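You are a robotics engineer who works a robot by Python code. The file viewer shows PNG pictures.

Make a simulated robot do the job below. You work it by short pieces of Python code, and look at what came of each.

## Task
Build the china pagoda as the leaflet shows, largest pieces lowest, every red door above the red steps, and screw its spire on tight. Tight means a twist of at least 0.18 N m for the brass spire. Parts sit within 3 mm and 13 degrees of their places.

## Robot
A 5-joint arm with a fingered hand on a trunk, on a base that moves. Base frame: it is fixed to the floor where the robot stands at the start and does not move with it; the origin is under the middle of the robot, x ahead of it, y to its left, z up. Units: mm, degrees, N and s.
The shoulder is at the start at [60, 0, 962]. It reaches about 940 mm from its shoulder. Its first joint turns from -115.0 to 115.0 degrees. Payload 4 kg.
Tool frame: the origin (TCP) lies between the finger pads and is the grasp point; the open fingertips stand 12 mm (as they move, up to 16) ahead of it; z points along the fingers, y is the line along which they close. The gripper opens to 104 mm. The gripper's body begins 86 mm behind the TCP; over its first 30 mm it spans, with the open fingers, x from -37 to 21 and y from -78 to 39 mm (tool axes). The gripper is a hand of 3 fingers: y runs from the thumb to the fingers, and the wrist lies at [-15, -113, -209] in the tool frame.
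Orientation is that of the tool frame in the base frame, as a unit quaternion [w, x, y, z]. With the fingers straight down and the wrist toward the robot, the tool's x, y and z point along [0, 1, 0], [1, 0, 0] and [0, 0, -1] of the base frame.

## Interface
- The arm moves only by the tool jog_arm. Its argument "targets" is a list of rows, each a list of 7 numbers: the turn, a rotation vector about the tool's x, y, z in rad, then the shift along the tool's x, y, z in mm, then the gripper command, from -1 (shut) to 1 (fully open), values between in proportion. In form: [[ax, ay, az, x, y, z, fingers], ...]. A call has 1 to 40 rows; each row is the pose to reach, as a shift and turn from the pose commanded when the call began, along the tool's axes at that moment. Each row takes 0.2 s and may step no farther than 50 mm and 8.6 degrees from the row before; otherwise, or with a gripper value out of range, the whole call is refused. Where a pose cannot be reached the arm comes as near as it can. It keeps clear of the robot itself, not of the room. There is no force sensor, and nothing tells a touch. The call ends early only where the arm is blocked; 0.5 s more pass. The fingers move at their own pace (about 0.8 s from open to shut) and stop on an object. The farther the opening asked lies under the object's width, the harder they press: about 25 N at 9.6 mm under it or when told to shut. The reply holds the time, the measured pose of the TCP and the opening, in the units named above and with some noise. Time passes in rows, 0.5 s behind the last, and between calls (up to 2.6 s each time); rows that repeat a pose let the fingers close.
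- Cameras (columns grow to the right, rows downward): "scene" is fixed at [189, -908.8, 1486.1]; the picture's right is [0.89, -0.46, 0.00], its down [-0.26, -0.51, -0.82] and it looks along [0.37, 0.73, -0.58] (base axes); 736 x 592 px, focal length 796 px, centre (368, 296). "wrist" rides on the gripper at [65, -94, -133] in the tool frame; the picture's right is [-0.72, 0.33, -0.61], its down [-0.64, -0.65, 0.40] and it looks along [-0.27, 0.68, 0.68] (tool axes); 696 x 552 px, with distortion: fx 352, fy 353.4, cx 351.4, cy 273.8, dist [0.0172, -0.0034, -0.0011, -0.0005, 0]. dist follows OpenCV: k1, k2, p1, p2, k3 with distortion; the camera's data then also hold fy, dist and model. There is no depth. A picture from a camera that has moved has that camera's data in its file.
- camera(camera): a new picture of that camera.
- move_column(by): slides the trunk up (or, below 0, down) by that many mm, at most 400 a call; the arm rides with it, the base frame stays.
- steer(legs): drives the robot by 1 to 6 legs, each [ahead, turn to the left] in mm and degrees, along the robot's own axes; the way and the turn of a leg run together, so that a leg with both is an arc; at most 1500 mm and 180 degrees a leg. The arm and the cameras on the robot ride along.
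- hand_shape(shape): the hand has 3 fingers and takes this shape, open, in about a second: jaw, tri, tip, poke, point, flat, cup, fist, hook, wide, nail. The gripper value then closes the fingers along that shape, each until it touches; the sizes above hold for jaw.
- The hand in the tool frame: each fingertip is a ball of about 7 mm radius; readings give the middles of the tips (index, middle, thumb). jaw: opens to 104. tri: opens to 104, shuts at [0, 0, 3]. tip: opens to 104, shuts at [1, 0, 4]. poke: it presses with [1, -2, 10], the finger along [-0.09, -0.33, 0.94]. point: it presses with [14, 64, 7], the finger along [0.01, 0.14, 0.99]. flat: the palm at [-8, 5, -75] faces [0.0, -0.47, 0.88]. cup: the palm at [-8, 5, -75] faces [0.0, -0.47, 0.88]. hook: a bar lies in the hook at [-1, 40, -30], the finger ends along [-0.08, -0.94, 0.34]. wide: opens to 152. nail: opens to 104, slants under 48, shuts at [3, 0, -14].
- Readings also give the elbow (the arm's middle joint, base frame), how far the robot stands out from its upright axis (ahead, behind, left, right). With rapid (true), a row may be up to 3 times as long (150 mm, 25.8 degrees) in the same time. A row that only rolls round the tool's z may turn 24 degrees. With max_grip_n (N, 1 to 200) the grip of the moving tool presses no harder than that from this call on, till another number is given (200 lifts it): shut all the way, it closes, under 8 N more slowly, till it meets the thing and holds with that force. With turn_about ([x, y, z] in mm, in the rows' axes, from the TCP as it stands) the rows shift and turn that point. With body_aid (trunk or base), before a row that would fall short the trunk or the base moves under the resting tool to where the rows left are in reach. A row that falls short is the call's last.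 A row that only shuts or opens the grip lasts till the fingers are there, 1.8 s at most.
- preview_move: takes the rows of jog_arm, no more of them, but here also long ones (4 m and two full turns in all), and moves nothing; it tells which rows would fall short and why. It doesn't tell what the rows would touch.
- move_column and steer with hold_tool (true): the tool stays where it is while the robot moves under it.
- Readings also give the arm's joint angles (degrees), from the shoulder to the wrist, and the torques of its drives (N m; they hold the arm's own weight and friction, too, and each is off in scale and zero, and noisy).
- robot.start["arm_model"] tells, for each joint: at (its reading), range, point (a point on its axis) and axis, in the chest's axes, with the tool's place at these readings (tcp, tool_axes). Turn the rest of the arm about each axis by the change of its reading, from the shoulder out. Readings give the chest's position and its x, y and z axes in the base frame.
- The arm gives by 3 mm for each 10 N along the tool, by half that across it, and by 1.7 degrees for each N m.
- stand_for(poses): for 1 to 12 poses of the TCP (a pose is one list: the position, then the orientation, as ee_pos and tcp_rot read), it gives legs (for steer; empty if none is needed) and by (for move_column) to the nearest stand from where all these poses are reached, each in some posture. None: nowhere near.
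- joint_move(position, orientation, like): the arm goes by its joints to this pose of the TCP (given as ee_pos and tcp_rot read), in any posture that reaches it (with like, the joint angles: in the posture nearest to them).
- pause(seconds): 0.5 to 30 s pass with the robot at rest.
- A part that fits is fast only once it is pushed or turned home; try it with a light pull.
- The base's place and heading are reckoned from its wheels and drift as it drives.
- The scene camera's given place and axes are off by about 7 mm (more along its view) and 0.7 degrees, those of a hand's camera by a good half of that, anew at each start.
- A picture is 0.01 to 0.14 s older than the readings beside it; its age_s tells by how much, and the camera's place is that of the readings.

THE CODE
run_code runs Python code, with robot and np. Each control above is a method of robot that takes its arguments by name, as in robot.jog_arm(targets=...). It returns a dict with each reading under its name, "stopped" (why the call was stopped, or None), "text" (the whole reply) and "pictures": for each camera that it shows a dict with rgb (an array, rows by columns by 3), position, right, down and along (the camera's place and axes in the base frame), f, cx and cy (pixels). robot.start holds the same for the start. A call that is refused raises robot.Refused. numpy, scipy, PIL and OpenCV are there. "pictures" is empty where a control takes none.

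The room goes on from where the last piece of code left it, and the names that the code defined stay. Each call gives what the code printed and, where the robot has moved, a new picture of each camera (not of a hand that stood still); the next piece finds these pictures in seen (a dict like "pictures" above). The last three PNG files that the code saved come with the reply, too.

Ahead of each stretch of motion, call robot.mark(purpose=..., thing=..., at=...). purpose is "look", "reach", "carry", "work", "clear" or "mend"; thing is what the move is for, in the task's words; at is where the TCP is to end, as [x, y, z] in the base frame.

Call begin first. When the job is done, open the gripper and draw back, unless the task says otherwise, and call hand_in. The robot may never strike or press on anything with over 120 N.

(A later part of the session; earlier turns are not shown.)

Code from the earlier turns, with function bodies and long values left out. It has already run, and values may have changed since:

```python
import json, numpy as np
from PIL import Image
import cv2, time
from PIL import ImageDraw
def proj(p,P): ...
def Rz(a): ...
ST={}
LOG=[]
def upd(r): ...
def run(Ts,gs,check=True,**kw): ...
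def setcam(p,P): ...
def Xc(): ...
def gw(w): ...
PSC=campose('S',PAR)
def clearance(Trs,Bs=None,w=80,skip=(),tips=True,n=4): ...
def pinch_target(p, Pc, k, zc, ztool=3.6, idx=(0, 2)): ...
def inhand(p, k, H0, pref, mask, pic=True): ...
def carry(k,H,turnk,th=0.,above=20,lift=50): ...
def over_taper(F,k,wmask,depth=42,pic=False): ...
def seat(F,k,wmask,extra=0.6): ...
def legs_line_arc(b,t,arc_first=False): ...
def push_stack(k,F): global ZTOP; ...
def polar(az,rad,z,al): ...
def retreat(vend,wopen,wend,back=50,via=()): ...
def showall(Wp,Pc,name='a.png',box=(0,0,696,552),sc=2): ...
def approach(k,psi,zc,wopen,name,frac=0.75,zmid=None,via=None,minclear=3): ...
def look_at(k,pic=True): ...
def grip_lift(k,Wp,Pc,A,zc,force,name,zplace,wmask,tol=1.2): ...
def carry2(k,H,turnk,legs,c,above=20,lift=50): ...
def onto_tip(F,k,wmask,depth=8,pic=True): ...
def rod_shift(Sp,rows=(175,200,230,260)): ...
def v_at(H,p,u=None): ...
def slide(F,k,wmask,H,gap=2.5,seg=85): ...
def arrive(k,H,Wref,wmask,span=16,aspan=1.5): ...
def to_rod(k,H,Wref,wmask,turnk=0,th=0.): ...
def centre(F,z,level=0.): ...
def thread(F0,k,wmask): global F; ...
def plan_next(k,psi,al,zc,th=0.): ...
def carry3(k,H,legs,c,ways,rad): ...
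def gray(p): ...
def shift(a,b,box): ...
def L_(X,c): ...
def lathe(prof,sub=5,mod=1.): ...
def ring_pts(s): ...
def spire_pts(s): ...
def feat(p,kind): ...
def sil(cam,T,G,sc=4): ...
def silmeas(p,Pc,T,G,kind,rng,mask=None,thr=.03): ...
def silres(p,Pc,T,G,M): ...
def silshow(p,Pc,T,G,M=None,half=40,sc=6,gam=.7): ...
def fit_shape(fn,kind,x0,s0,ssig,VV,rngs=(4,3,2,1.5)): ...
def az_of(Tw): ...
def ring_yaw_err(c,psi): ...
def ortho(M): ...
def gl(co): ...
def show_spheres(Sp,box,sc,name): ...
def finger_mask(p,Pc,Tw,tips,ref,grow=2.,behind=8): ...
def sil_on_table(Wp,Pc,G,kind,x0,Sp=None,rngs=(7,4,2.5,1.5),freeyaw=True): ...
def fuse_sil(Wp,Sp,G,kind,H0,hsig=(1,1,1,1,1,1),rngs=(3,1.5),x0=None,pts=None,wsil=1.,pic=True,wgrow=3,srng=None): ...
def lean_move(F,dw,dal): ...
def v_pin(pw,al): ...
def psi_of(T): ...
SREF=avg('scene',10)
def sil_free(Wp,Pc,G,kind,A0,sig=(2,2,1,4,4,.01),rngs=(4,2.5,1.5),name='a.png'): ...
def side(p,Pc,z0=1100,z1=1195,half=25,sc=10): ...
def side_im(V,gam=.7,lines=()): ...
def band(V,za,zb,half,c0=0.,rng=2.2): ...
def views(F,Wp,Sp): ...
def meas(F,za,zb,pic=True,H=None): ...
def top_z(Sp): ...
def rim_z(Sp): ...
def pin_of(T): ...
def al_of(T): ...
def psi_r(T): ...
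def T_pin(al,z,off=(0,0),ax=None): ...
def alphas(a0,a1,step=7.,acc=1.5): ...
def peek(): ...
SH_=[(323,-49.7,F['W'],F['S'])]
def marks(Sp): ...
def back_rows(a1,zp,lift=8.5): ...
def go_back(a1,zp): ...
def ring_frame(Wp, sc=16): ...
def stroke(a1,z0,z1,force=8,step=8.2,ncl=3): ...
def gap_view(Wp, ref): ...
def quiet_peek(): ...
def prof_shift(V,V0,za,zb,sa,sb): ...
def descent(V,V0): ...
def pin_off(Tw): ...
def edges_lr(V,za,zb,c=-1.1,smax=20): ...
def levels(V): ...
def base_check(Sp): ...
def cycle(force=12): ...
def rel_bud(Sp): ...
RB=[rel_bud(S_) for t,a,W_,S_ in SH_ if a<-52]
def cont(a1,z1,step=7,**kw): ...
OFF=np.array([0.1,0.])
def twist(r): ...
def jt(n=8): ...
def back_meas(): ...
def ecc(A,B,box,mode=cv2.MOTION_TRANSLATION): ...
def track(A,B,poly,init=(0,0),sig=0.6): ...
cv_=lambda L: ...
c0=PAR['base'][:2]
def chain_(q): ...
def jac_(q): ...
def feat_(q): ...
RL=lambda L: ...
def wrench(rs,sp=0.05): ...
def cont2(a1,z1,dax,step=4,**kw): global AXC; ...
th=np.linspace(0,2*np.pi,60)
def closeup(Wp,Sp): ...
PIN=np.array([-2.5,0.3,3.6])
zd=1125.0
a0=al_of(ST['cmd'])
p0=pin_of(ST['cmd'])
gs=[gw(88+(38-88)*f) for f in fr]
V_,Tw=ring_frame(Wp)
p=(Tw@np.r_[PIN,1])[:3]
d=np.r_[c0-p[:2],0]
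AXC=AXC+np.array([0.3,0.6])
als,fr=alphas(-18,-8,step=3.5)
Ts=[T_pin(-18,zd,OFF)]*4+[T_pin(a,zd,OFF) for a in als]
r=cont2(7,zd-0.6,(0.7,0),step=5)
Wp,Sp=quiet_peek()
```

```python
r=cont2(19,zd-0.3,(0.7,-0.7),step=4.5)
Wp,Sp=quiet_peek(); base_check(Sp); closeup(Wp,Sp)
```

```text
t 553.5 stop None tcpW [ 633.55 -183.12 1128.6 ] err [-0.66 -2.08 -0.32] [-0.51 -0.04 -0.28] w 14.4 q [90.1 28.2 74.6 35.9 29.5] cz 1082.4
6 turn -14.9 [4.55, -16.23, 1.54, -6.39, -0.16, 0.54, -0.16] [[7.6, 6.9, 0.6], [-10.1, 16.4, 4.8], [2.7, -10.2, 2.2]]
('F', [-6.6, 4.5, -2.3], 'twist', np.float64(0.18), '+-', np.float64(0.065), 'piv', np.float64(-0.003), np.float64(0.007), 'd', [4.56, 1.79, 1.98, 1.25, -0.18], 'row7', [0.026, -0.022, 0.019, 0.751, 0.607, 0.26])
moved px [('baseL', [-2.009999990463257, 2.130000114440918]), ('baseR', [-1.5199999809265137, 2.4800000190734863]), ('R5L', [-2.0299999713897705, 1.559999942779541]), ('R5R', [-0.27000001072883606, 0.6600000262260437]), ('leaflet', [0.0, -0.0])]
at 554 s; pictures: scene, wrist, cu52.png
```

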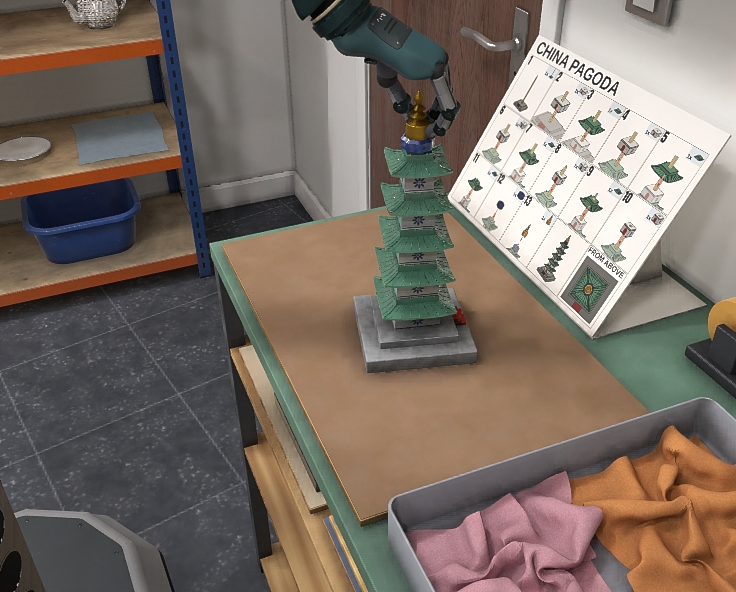

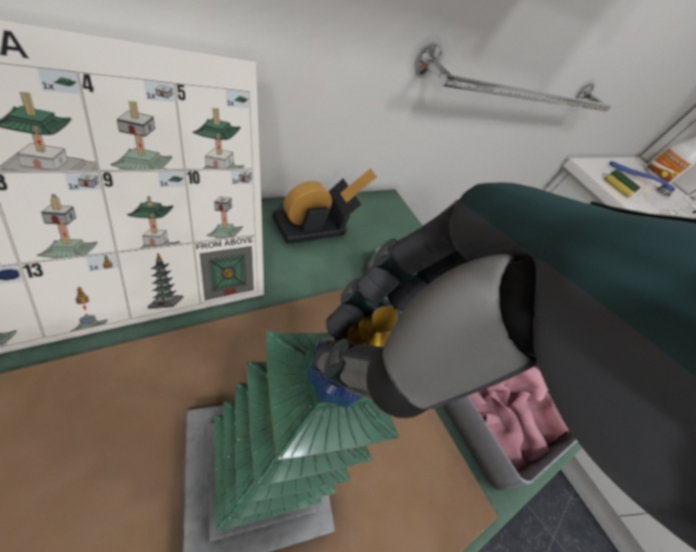

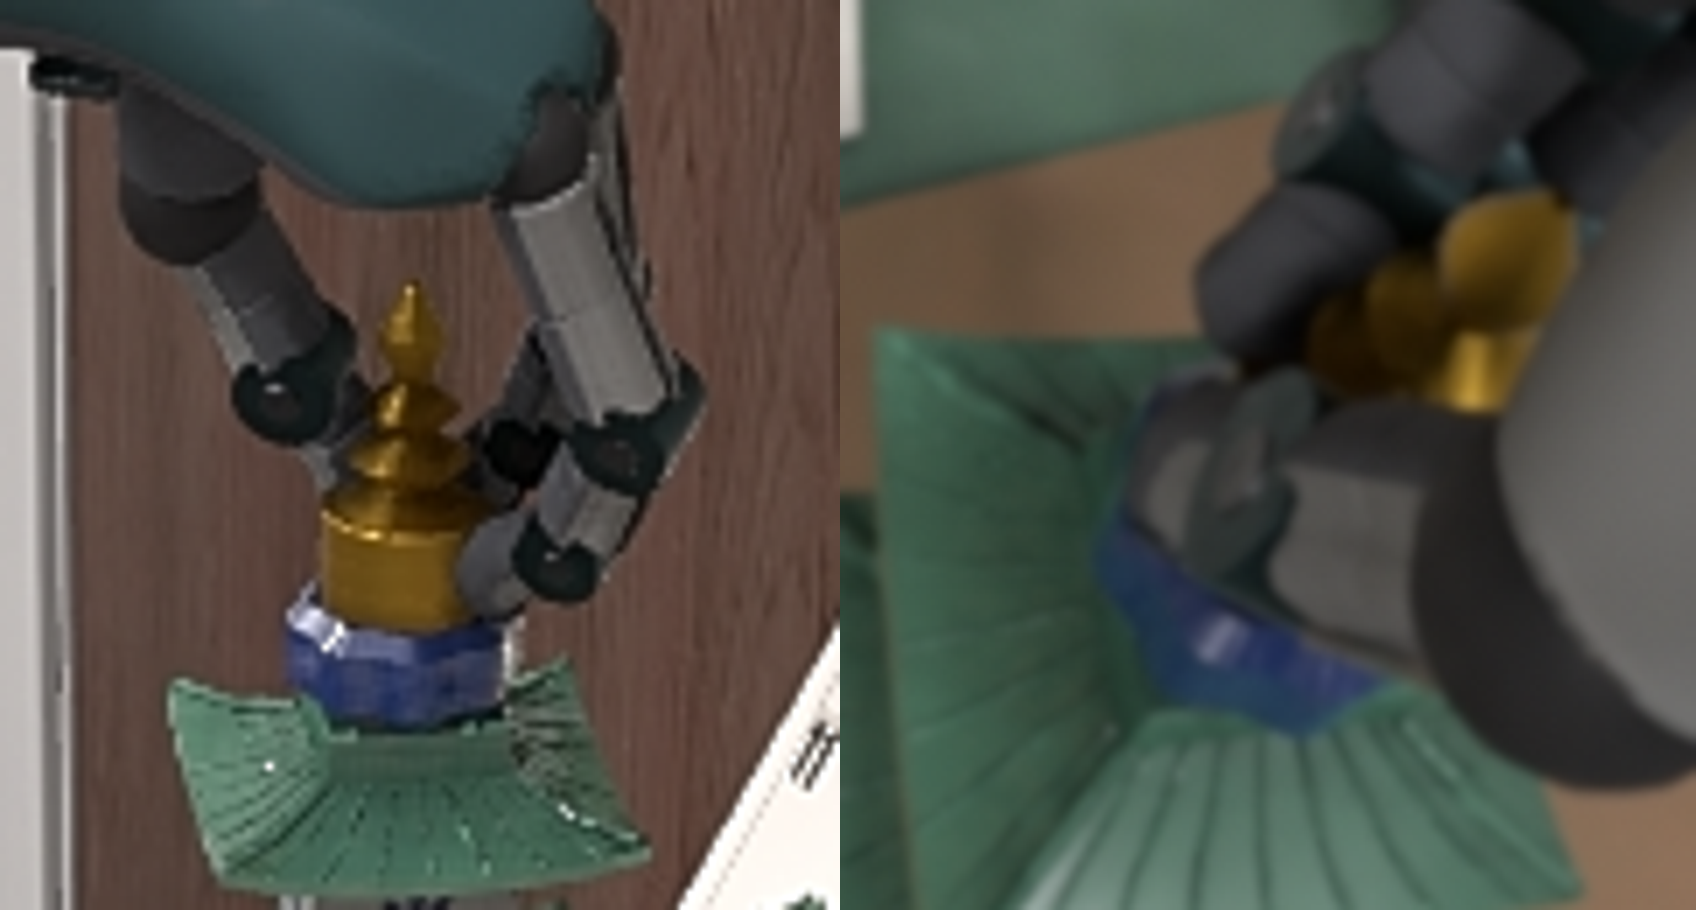

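```python
tiles=[]; tiles2=[]
for k,li in ((-7,None),(-6,None),(-4,None),(-3,None),(-2,None),(-1,None)):
    t_,al_,Wp_,Sp_=SH_[k]; r_=[RL(L) for L in LOG if abs(RL(L)['t']-t_)<1e-6][-1]
    V_,Tw=ring_frame(Wp_); Ti=np.linalg.inv(Tw)
    tips=np.array(r_['fingertips']); tw=tips@Tw[:3,:3].T+Tw[:3,3]
    zc_=(Tw@np.r_[PIN,1])[2]; a_=(Ti@np.r_[c0,zc_,1])[:3]
    print(round(t_),round(al_),r_['shape'],'axis in tool',np.round(a_,1),'z',round(zc_,1),'tips r,z',[(round(np.hypot(*(p[:2]-c0)),1),round(p[2],1)) for p in tw])
    if k>=-4:
        cam=setcam(Wp_,Tw@Xc()); im=Image.fromarray(np.asarray(Wp_['rgb']).clip(0,255).astype(np.uint8)[275:425,280:410]).resize((520,600),Image.BICUBIC); dr=ImageDraw.Draw(im)
        f_=lambda u,v,s:[(u+.5-280)*4-s,(v+.5-275)*4-s,(u+.5-280)*4+s,(v+.5-275)*4+s]
        for rr,z,col in ((13,1131.2,'red'),(13,1115,'red'),(0.3,1166,'lime')):
            for u,v in proj(cam,np.c_[c0[0]+rr*np.cos(th),c0[1]+rr*np.sin(th),np.full(60,z)]): dr.ellipse(f_(u,v,1.2),fill=col)
        for u,v in proj(cam,tw): dr.ellipse(f_(u,v,4),fill='yellow')
        tiles.append(np.array(im))
        # scene: tips placed relative to the drum as seen
        cam=setcam(Sp_,PSC); im=Image.fromarray(np.asarray(Sp_['rgb']).clip(0,255).astype(np.uint8)[85:160,386:451]).resize((520,600),Image.BICUBIC); dr=ImageDraw.Draw(im)
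        dd=np.array(shift(SREF,Sp_,(380,142,400,176))[0])
        f_=lambda u,v,s:[(u+dd[0]+.5-386)*8-s,(v+dd[1]+.5-85)*8-s,(u+dd[0]+.5-386)*8+s,(v+dd[1]+.5-85)*8+s]
        for rr,z,col in ((13,1131.2,'red'),(13,1115,'red'),(0.3,1166,'lime')):
            for u,v in proj(cam,np.c_[c0[0]+rr*np.cos(th),c0[1]+rr*np.sin(th),np.full(60,z)]): dr.ellipse(f_(u,v,1.2),fill=col)
        for u,v in proj(cam,tw): dr.ellipse(f_(u,v,4),fill='yellow')
        tiles2.append(np.array(im))
Image.fromarray(np.vstack([np.hstack(tiles),np.hstack(tiles2)])).save('cmp4.png')
```

```text
539 10 tip axis in tool [-2.7 -1.1  3.6] z 1123.0 tips r,z [(np.float64(26.2), np.float64(1122.5)), (np.float64(14.9), np.float64(1171.7)), (np.float64(25.1), np.float64(1125.2))]
542 20 tip axis in tool [-1.3  0.   4. ] z 1123.1 tips r,z [(np.float64(18.8), np.float64(1127.1)), (np.float64(28.7), np.float64(1178.9)), (np.float64(16.6), np.float64(1125.1))]
547 -18 jaw axis in tool [-1.6 -0.7  3.3] z 1124.2 tips r,z [(np.float64(24.0), np.float64(1122.7)), (np.float64(28.4), np.float64(1127.3)), (np.float64(24.2), np.float64(1124.0))]
550 -8 jaw axis in tool [-3.3  0.2  3.7] z 1124.2 tips r,z [(np.float64(16.1), np.float64(1123.2)), (np.float64(19.5), np.float64(1126.9)), (np.float64(16.9), np.float64(1125.0))]
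552 7 jaw axis in tool [-5.2  2.3  3.3] z 1125.3 tips r,z [(np.float64(15.6), np.float64(1126.4)), (np.float64(17.1), np.float64(1125.7)), (np.float64(18.9), np.float64(1127.5))]
554 19 jaw axis in tool [-2.7  0.5  3.5] z 1125.2 tips r,z [(np.float64(10.8), np.float64(1131.3)), (np.float64(17.3), np.float64(1121.7)), (np.float64(11.7), np.float64(1128.1))]
at 554 s; pictures: none, as the robot has not moved
```

View /workdir/runs/start0/cmp4.png

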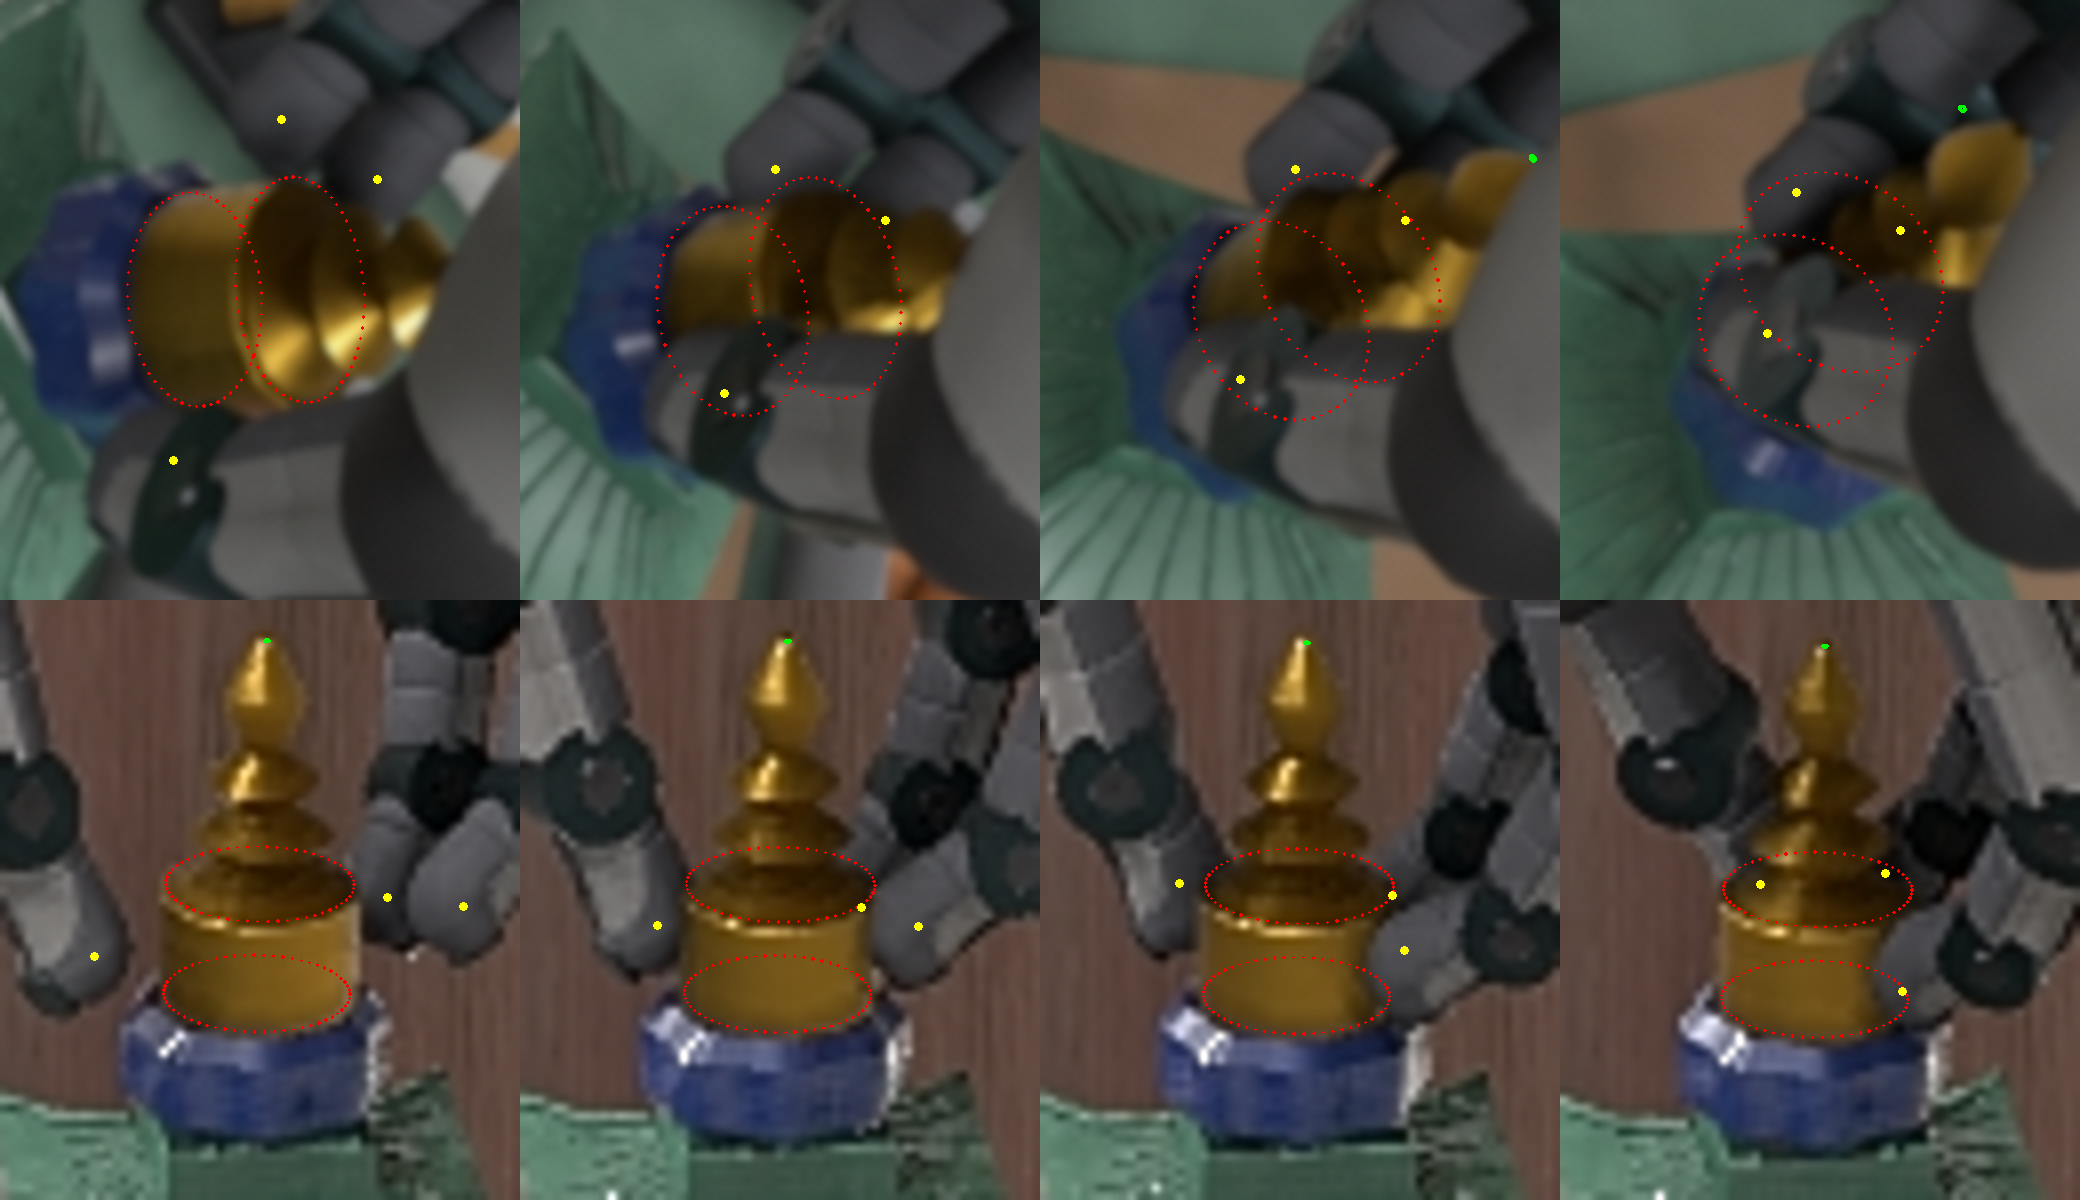

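```python
robot.mark(purpose='mend',thing='brass spire',at=[633,-183,1128])
r=robot.hand_shape(shape='tri'); upd(r); ST['g']=1; print(r['fingertips'],r['width'],r['joint torques'],r['stopped'])
Wp,Sp=quiet_peek(); base_check(Sp); closeup(Wp,Sp); print('RB',round(rel_bud(Sp)-RB[0],2))
def where_axis(Wp):
    V_,Tw=ring_frame(Wp); zc_=(Tw@np.r_[PIN,1])[2]; a_=(np.linalg.inv(Tw)@np.r_[c0,zc_,1])[:3]; pc=(ST['cmd']@np.r_[a_,1])[:3]
    print('axis in tool',np.round(a_,1),'z',round(zc_,1),'cmd frame',np.round(pc,1),'AXC',np.round(AXC,1)); return pc
where_axis(Wp)
```

```text
[[9.4, 53.5, 3.9], [-9.0, 56.0, 4.4], [0.0, -53.9, 2.8]] 94.4 [-0.2, -17.52, 1.43, -8.44, -0.16, -0.57, 0.0] None
moved px [('baseL', [-2.0899999141693115, 2.119999885559082]), ('baseR', [-1.590000033378601, 2.430000066757202]), ('R5L', [-2.309999942779541, 1.5299999713897705]), ('R5R', [0.8500000238418579, 3.869999885559082]), ('leaflet', [0.0, 0.0])]
RB -4.28
axis in tool [-4.5  2.1  2.9] z 1124.6 cmd frame [  86.2 -683.6 1124.7] AXC [  88.9 -682.6]
at 555 s; pictures: scene, wrist, cu53.png
```

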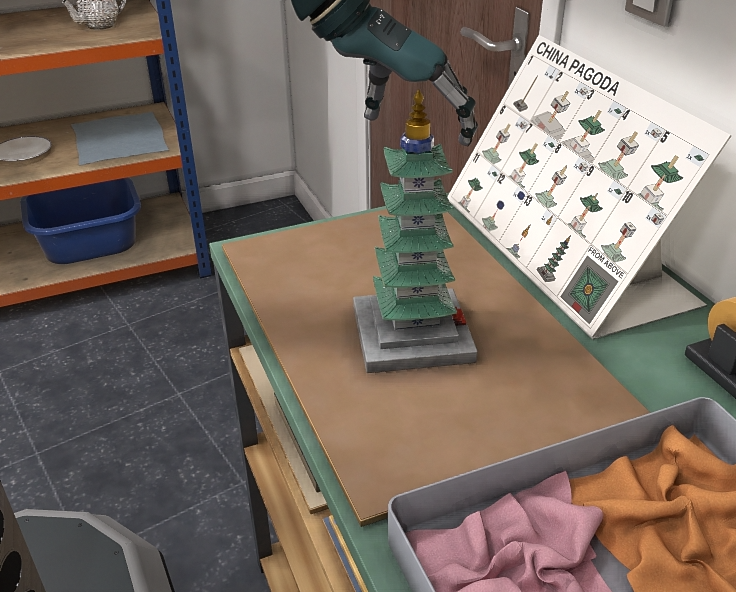

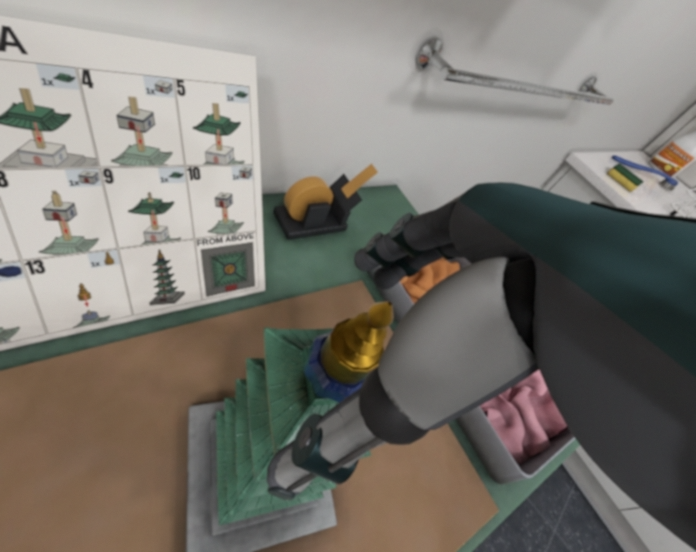

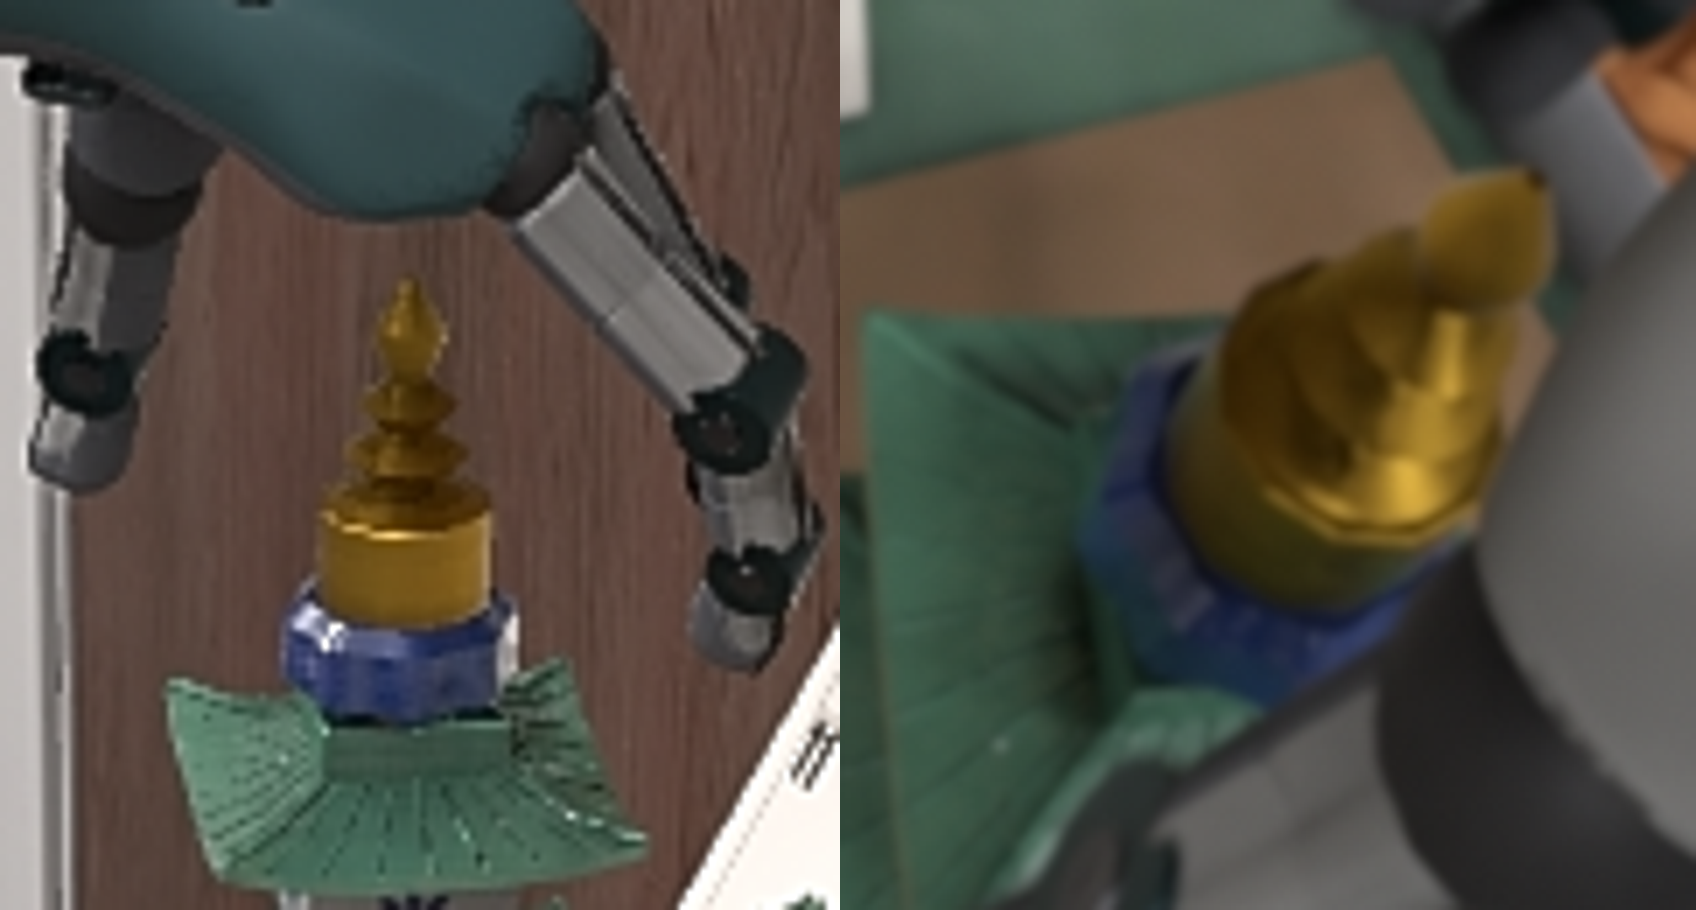

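```python
PIN=np.array([0.1,0.3,3.5]); zd=1124.3; AXC=np.array([86.2,-682.0])
a0=al_of(ST['cmd']); p0=pin_of(ST['cmd']); als,fr=alphas(a0,-19,step=7.5,acc=1.5)
Ts=[T_pin(a,p0[2]+(zd-p0[2])*f,OFF,ax=p0[:2]+(AXC-p0[:2])*min(1,1.5*f)) for a,f in zip(als,fr)]
gs=[gw(94+(37-94)*min(1,1.15*f)) for f in fr]
robot.mark(purpose='reach',thing='brass spire',at=[628,-184,1128])
r=run(Ts,gs); print(len(Ts),r['joint torques'],r['fingertips']); print(wrench([r]))
Wp,Sp=quiet_peek(); base_check(Sp); pc=where_axis(Wp)
def overlay(Wp_,Sp_,r_,name):
    V_,Tw=ring_frame(Wp_); tw=np.array(r_['fingertips'])@Tw[:3,:3].T+Tw[:3,3]; out=[]
    print('tips r,z',[(round(float(np.hypot(*(p[:2]-c0))),1),round(float(p[2]),1)) for p in tw])
    dd=np.array(shift(SREF,Sp_,(380,142,400,176))[0])
    for P_,pose,box,sc,d_ in ((Wp_,Tw@Xc(),(280,275,410,425),6,np.zeros(2)),(Sp_,PSC,(381,85,456,160),12,dd)):
        cam=setcam(P_,pose); im=Image.fromarray(np.asarray(P_['rgb']).clip(0,255).astype(np.uint8)[box[1]:box[3],box[0]:box[2]]).resize(((box[2]-box[0])*sc,900),Image.BICUBIC); dr=ImageDraw.Draw(im)
        f_=lambda u,v,s:[(u+d_[0]+.5-box[0])*sc-s,(v+d_[1]+.5-box[1])*sc-s,(u+d_[0]+.5-box[0])*sc+s,(v+d_[1]+.5-box[1])*sc+s]
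        for rr,z,col in ((13,1131.2,'red'),(13,1115,'red'),(0.3,1166,'lime')):
            for u,v in proj(cam,np.c_[c0[0]+rr*np.cos(th),c0[1]+rr*np.sin(th),np.full(60,z)]): dr.ellipse(f_(u,v,1.2),fill=col)
        for u,v in proj(cam,tw): dr.ellipse(f_(u,v,4),fill='yellow')
        out.append(np.array(im))
    Image.fromarray(np.hstack(out)).save(name)
overlay(Wp,Sp,r,'ov1.png')
```

```text
t 557.1 stop None tcpW [ 629.27 -184.25 1126.2 ] err [ 0.25 -1.97 -1.44] [ 0.08  0.03 -0.05] w 34.5 q [ 87.4  30.   70.4  38.7 -29.9] cz 1082.2
10 [0.09, -18.9, 1.52, -8.17, -0.15, -0.64, 0.08] [[8.4, 23.4, 4.3], [-9.2, 25.4, 3.9], [-1.1, -24.0, 2.7]]
('F', [-0.1, 0.1, 0.1], 'twist', np.float64(0.048), '+-', np.float64(0.062), 'piv', np.float64(-0.002), np.float64(-0.006), 'd', [0.1, -0.44, 0.21, -0.02, 0.03], 'row7', [0.04, 0.006, -0.003, 0.756, 0.601, -0.261])
moved px [('baseL', [-2.130000114440918, 2.0]), ('baseR', [-1.649999976158142, 2.180000066757202]), ('R5L', [-2.259999990463257, 1.690000057220459]), ('R5R', [-0.949999988079071, 3.109999895095825]), ('leaflet', [-0.019999999552965164, 0.0])]
axis in tool [-0.1 -0.2  3.6] z 1123.0 cmd frame [  85.9 -681.7 1124.3] AXC [  86.2 -682. ]
tips r,z [(24.8, 1119.7), (27.0, 1125.7), (23.8, 1124.1)]
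at 557 s; pictures: scene, wrist, ov1.png
```

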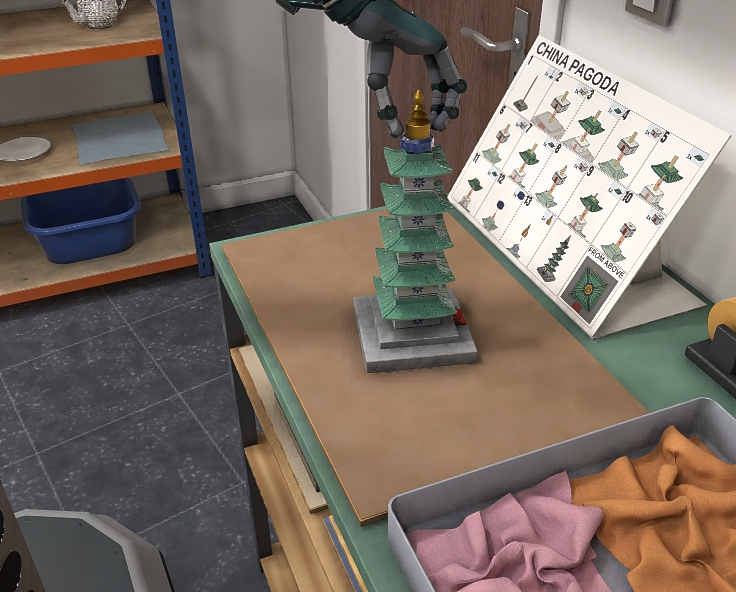

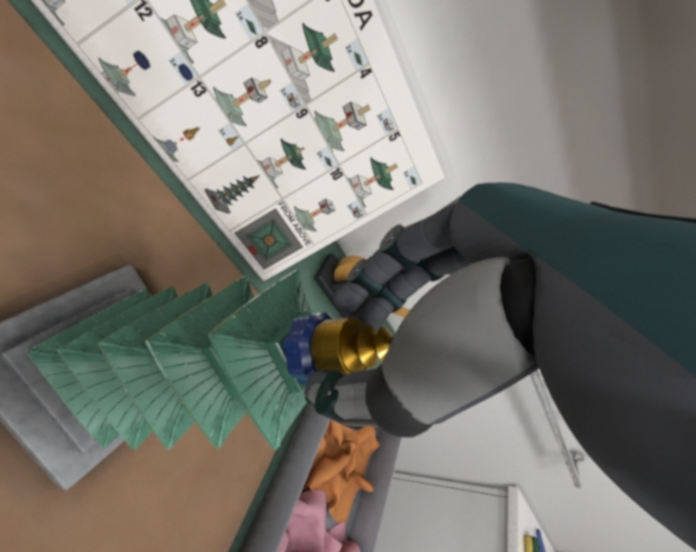

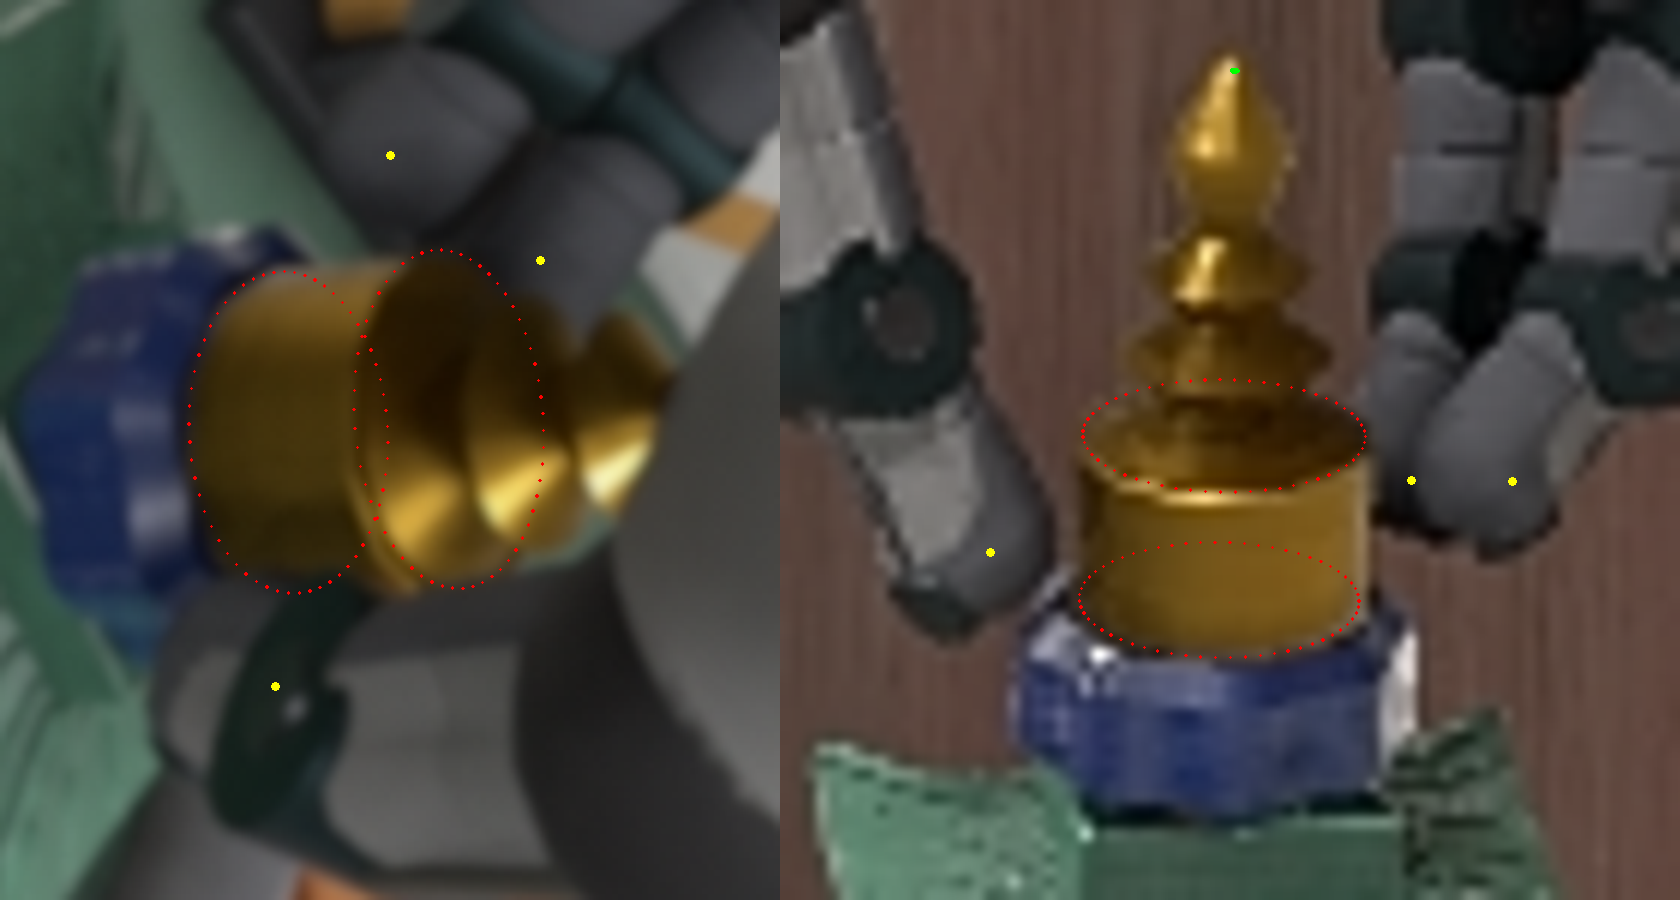

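```python
AXC=AXC+np.array([0.3,0.6]); zd=1125.1
als,fr=alphas(-16,-7,step=3.5)
Ts=[T_pin(-17,zd,OFF)]+[T_pin(-16,zd,OFF)]*3+[T_pin(a,zd,OFF) for a in als]
robot.mark(purpose='work',thing='brass spire',at=[629,-183,1128])
r=run(Ts,[gw(33)]+[-1]*(len(Ts)-1),max_grip_n=25); print(len(Ts),'turn',round(psi_of(Ts[-1])-psi_of(Ts[1]),1),r['joint torques'],r['fingertips']); print(wrench([r]))
Wp,Sp=quiet_peek(); base_check(Sp); where_axis(Wp); overlay(Wp,Sp,r,'ov2.png')
```

```text
t 559.4 stop None tcpW [ 628.57 -182.6  1129.  ] err [ 1.37 -0.92  0.41] [-0.09 -0.04 -0.19] w 15.5 q [ 88.4  32.1  65.8  44.4 -11.6] cz 1082.2
10 turn -11.7 [1.82, -20.45, 1.54, -9.47, -0.17, -0.84, 0.02] [[7.8, 11.9, 3.0], [-9.1, 16.5, 3.9], [0.8, -15.1, 2.5]]
('F', [-2.6, 0.0, 2.3], 'twist', np.float64(0.088), '+-', np.float64(0.058), 'piv', np.float64(0.0), np.float64(0.001), 'd', [1.83, -1.48, -1.12, -0.23, -0.02], 'row7', [0.04, -0.005, 0.005, 0.791, 0.604, -0.098])
moved px [('baseL', [-2.049999952316284, 2.109999895095825]), ('baseR', [-1.6200000047683716, 2.2799999713897705]), ('R5L', [-2.2200000286102295, 1.3600000143051147]), ('R5R', [-0.8399999737739563, 3.2300000190734863]), ('leaflet', [-0.0, 0.009999999776482582])]
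axis in tool [-1.1  0.7  3.6] z 1123.8 cmd frame [  85.4 -682.1 1125.1] AXC [  86.5 -681.4]
tips r,z [(14.3, 1123.5), (17.7, 1124.6), (16.0, 1124.7)]
at 559 s; pictures: scene, wrist, ov2.png
```

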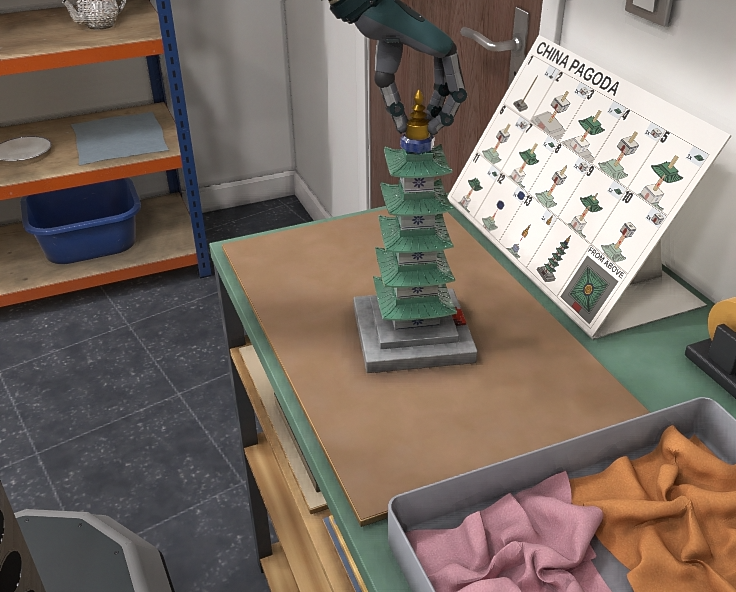

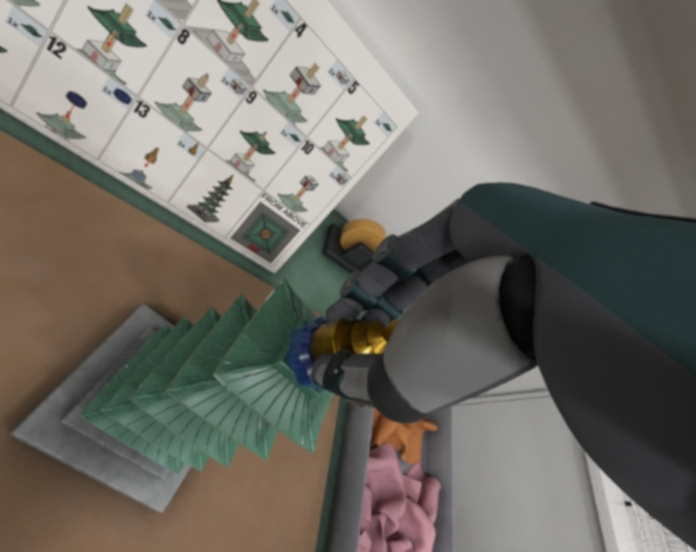

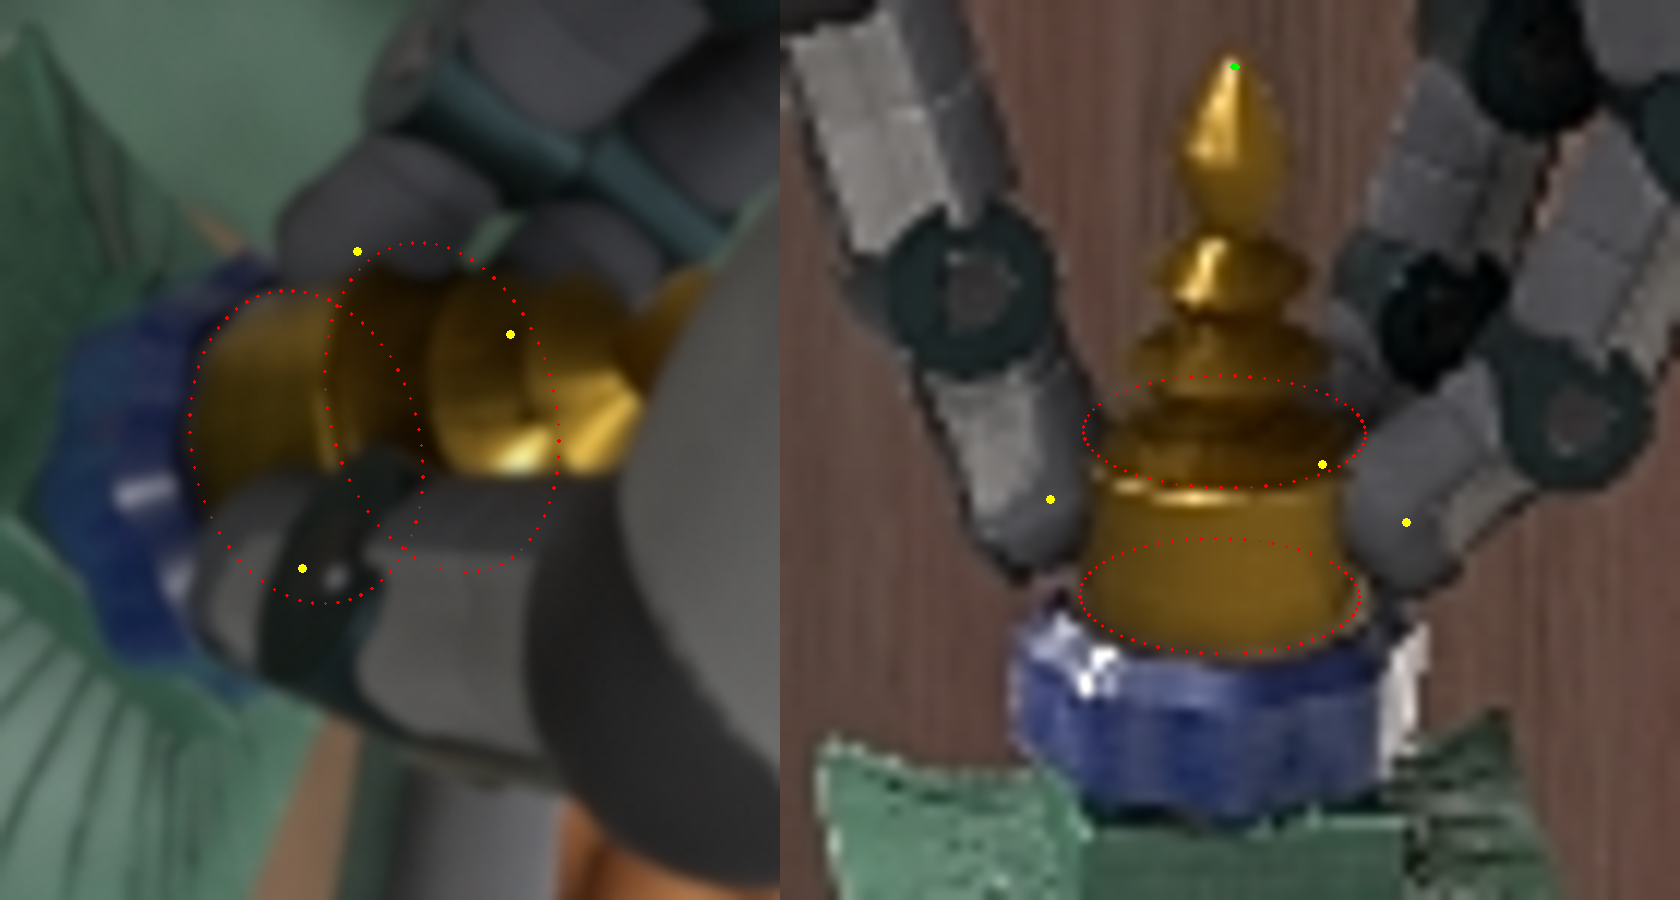

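```python
def unwrap(Wp_,Tw,prof,n=720,cen=None):
    cen=c0 if cen is None else cen
    cam=setcam(Wp_,Tw@Xc()); a=np.radians(np.arange(n)*360/n); P=np.array([np.c_[cen[0]+rr*np.cos(a),cen[1]+rr*np.sin(a),np.full(n,z)] for rr,z in prof])
    uv=proj(cam,P.reshape(-1,3)).astype(np.float32).reshape(len(prof),n,2)
    return cv2.remap(np.asarray(Wp_['rgb'],np.float32),uv[...,0],uv[...,1],cv2.INTER_CUBIC)
def topview(Wp_,Tw,z,half=24,sc=10):
    cam=setcam(Wp_,Tw@Xc()); s=(np.arange(2*half*sc)+.5)/sc-half; X,Y=np.meshgrid(s,-s)
    uv=proj(cam,np.c_[c0[0]+X.ravel(),c0[1]+Y.ravel(),np.full(X.size,z)]).astype(np.float32).reshape(*X.shape,2)
    return cv2.remap(np.asarray(Wp_['rgb'],np.float32),uv[...,0],uv[...,1],cv2.INTER_CUBIC)
sel=[h for h in SH_ if h[0]>538]
print([(round(h[0]),round(h[1])) for h in sel])
TW_={}
for h in sel: TW_[h[0]]=ring_frame(h[2])[1]
pick=[h for h in sel if round(h[0]) in (539,545,547,555,557)]
g_=lambda a:(255*(a.clip(0,255)/255)**.6).astype(np.uint8)
Image.fromarray(np.vstack([np.hstack([g_(topview(h[2],TW_[h[0]],1130.8,half=20)) for h in pick]),np.hstack([g_(topview(h[2],TW_[h[0]],1111,half=25,sc=8)) for h in pick])])).save('tv.png')
```

```text
[(539, 10), (542, 20), (545, 9), (547, -18), (550, -8), (552, 7), (554, 19), (554, 19), (557, -19), (559, -7)]
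at 559 s; pictures: tv.png
```

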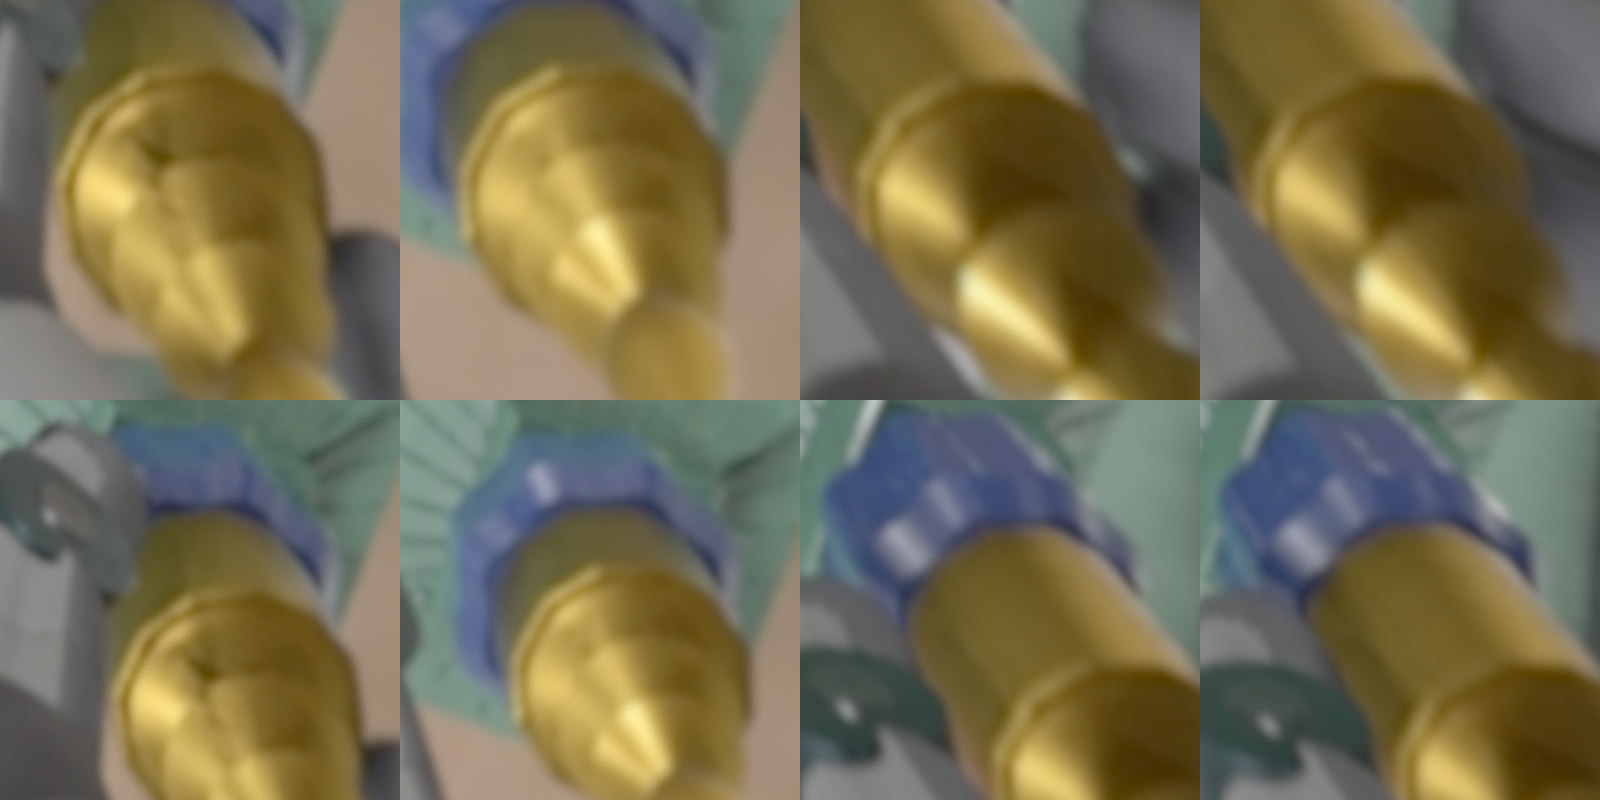

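View /workdir/runs/start0/tv.png

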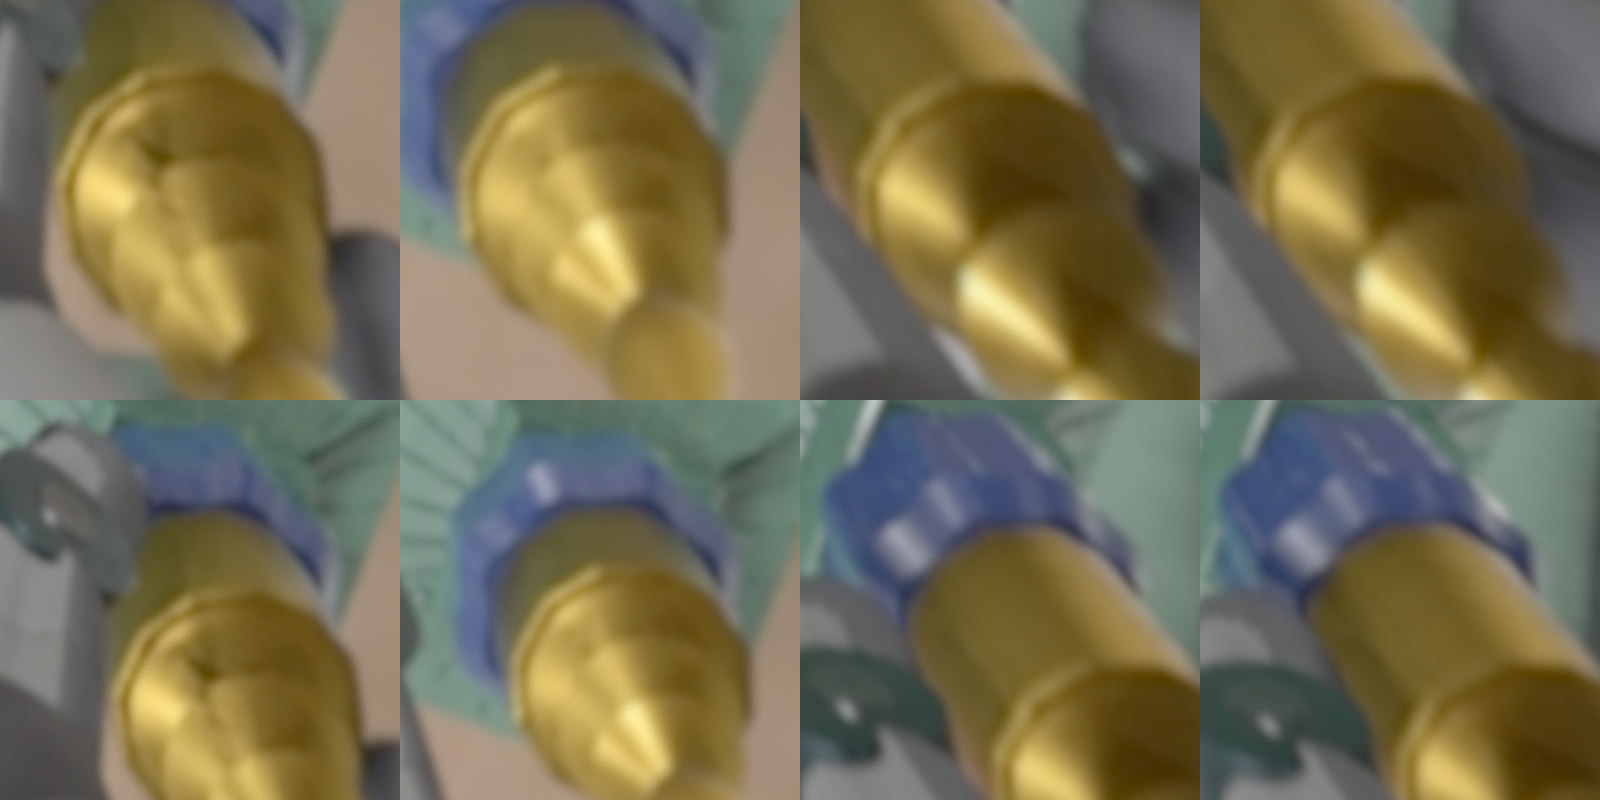

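```python
rr_=np.arange(9.5,16.5,0.05)
strips=[]
for h in sel:
    U=unwrap(h[2],TW_[h[0]] if h is not sel[6] else ring_frame(h[2])[1],[(x,1130.8) for x in rr_],n=360*8)[::-1,30*8:240*8]
    im=Image.fromarray(g_(U*1.3)); d=ImageDraw.Draw(im); d.text((3,3),'%d a=%d'%(h[0],h[1]),fill='white')
    for a in range(30,240,10): d.line([((a-30)*8,0),((a-30)*8,8 if a%30 else 18)],fill='red'); 
    for a in range(60,240,30): d.text(((a-30)*8+3,8),str(a),fill='white')
    strips.append(np.array(im))
Image.fromarray(np.vstack(strips)).save('uw.png')
```

```text
at 559 s; pictures: uw.png
```

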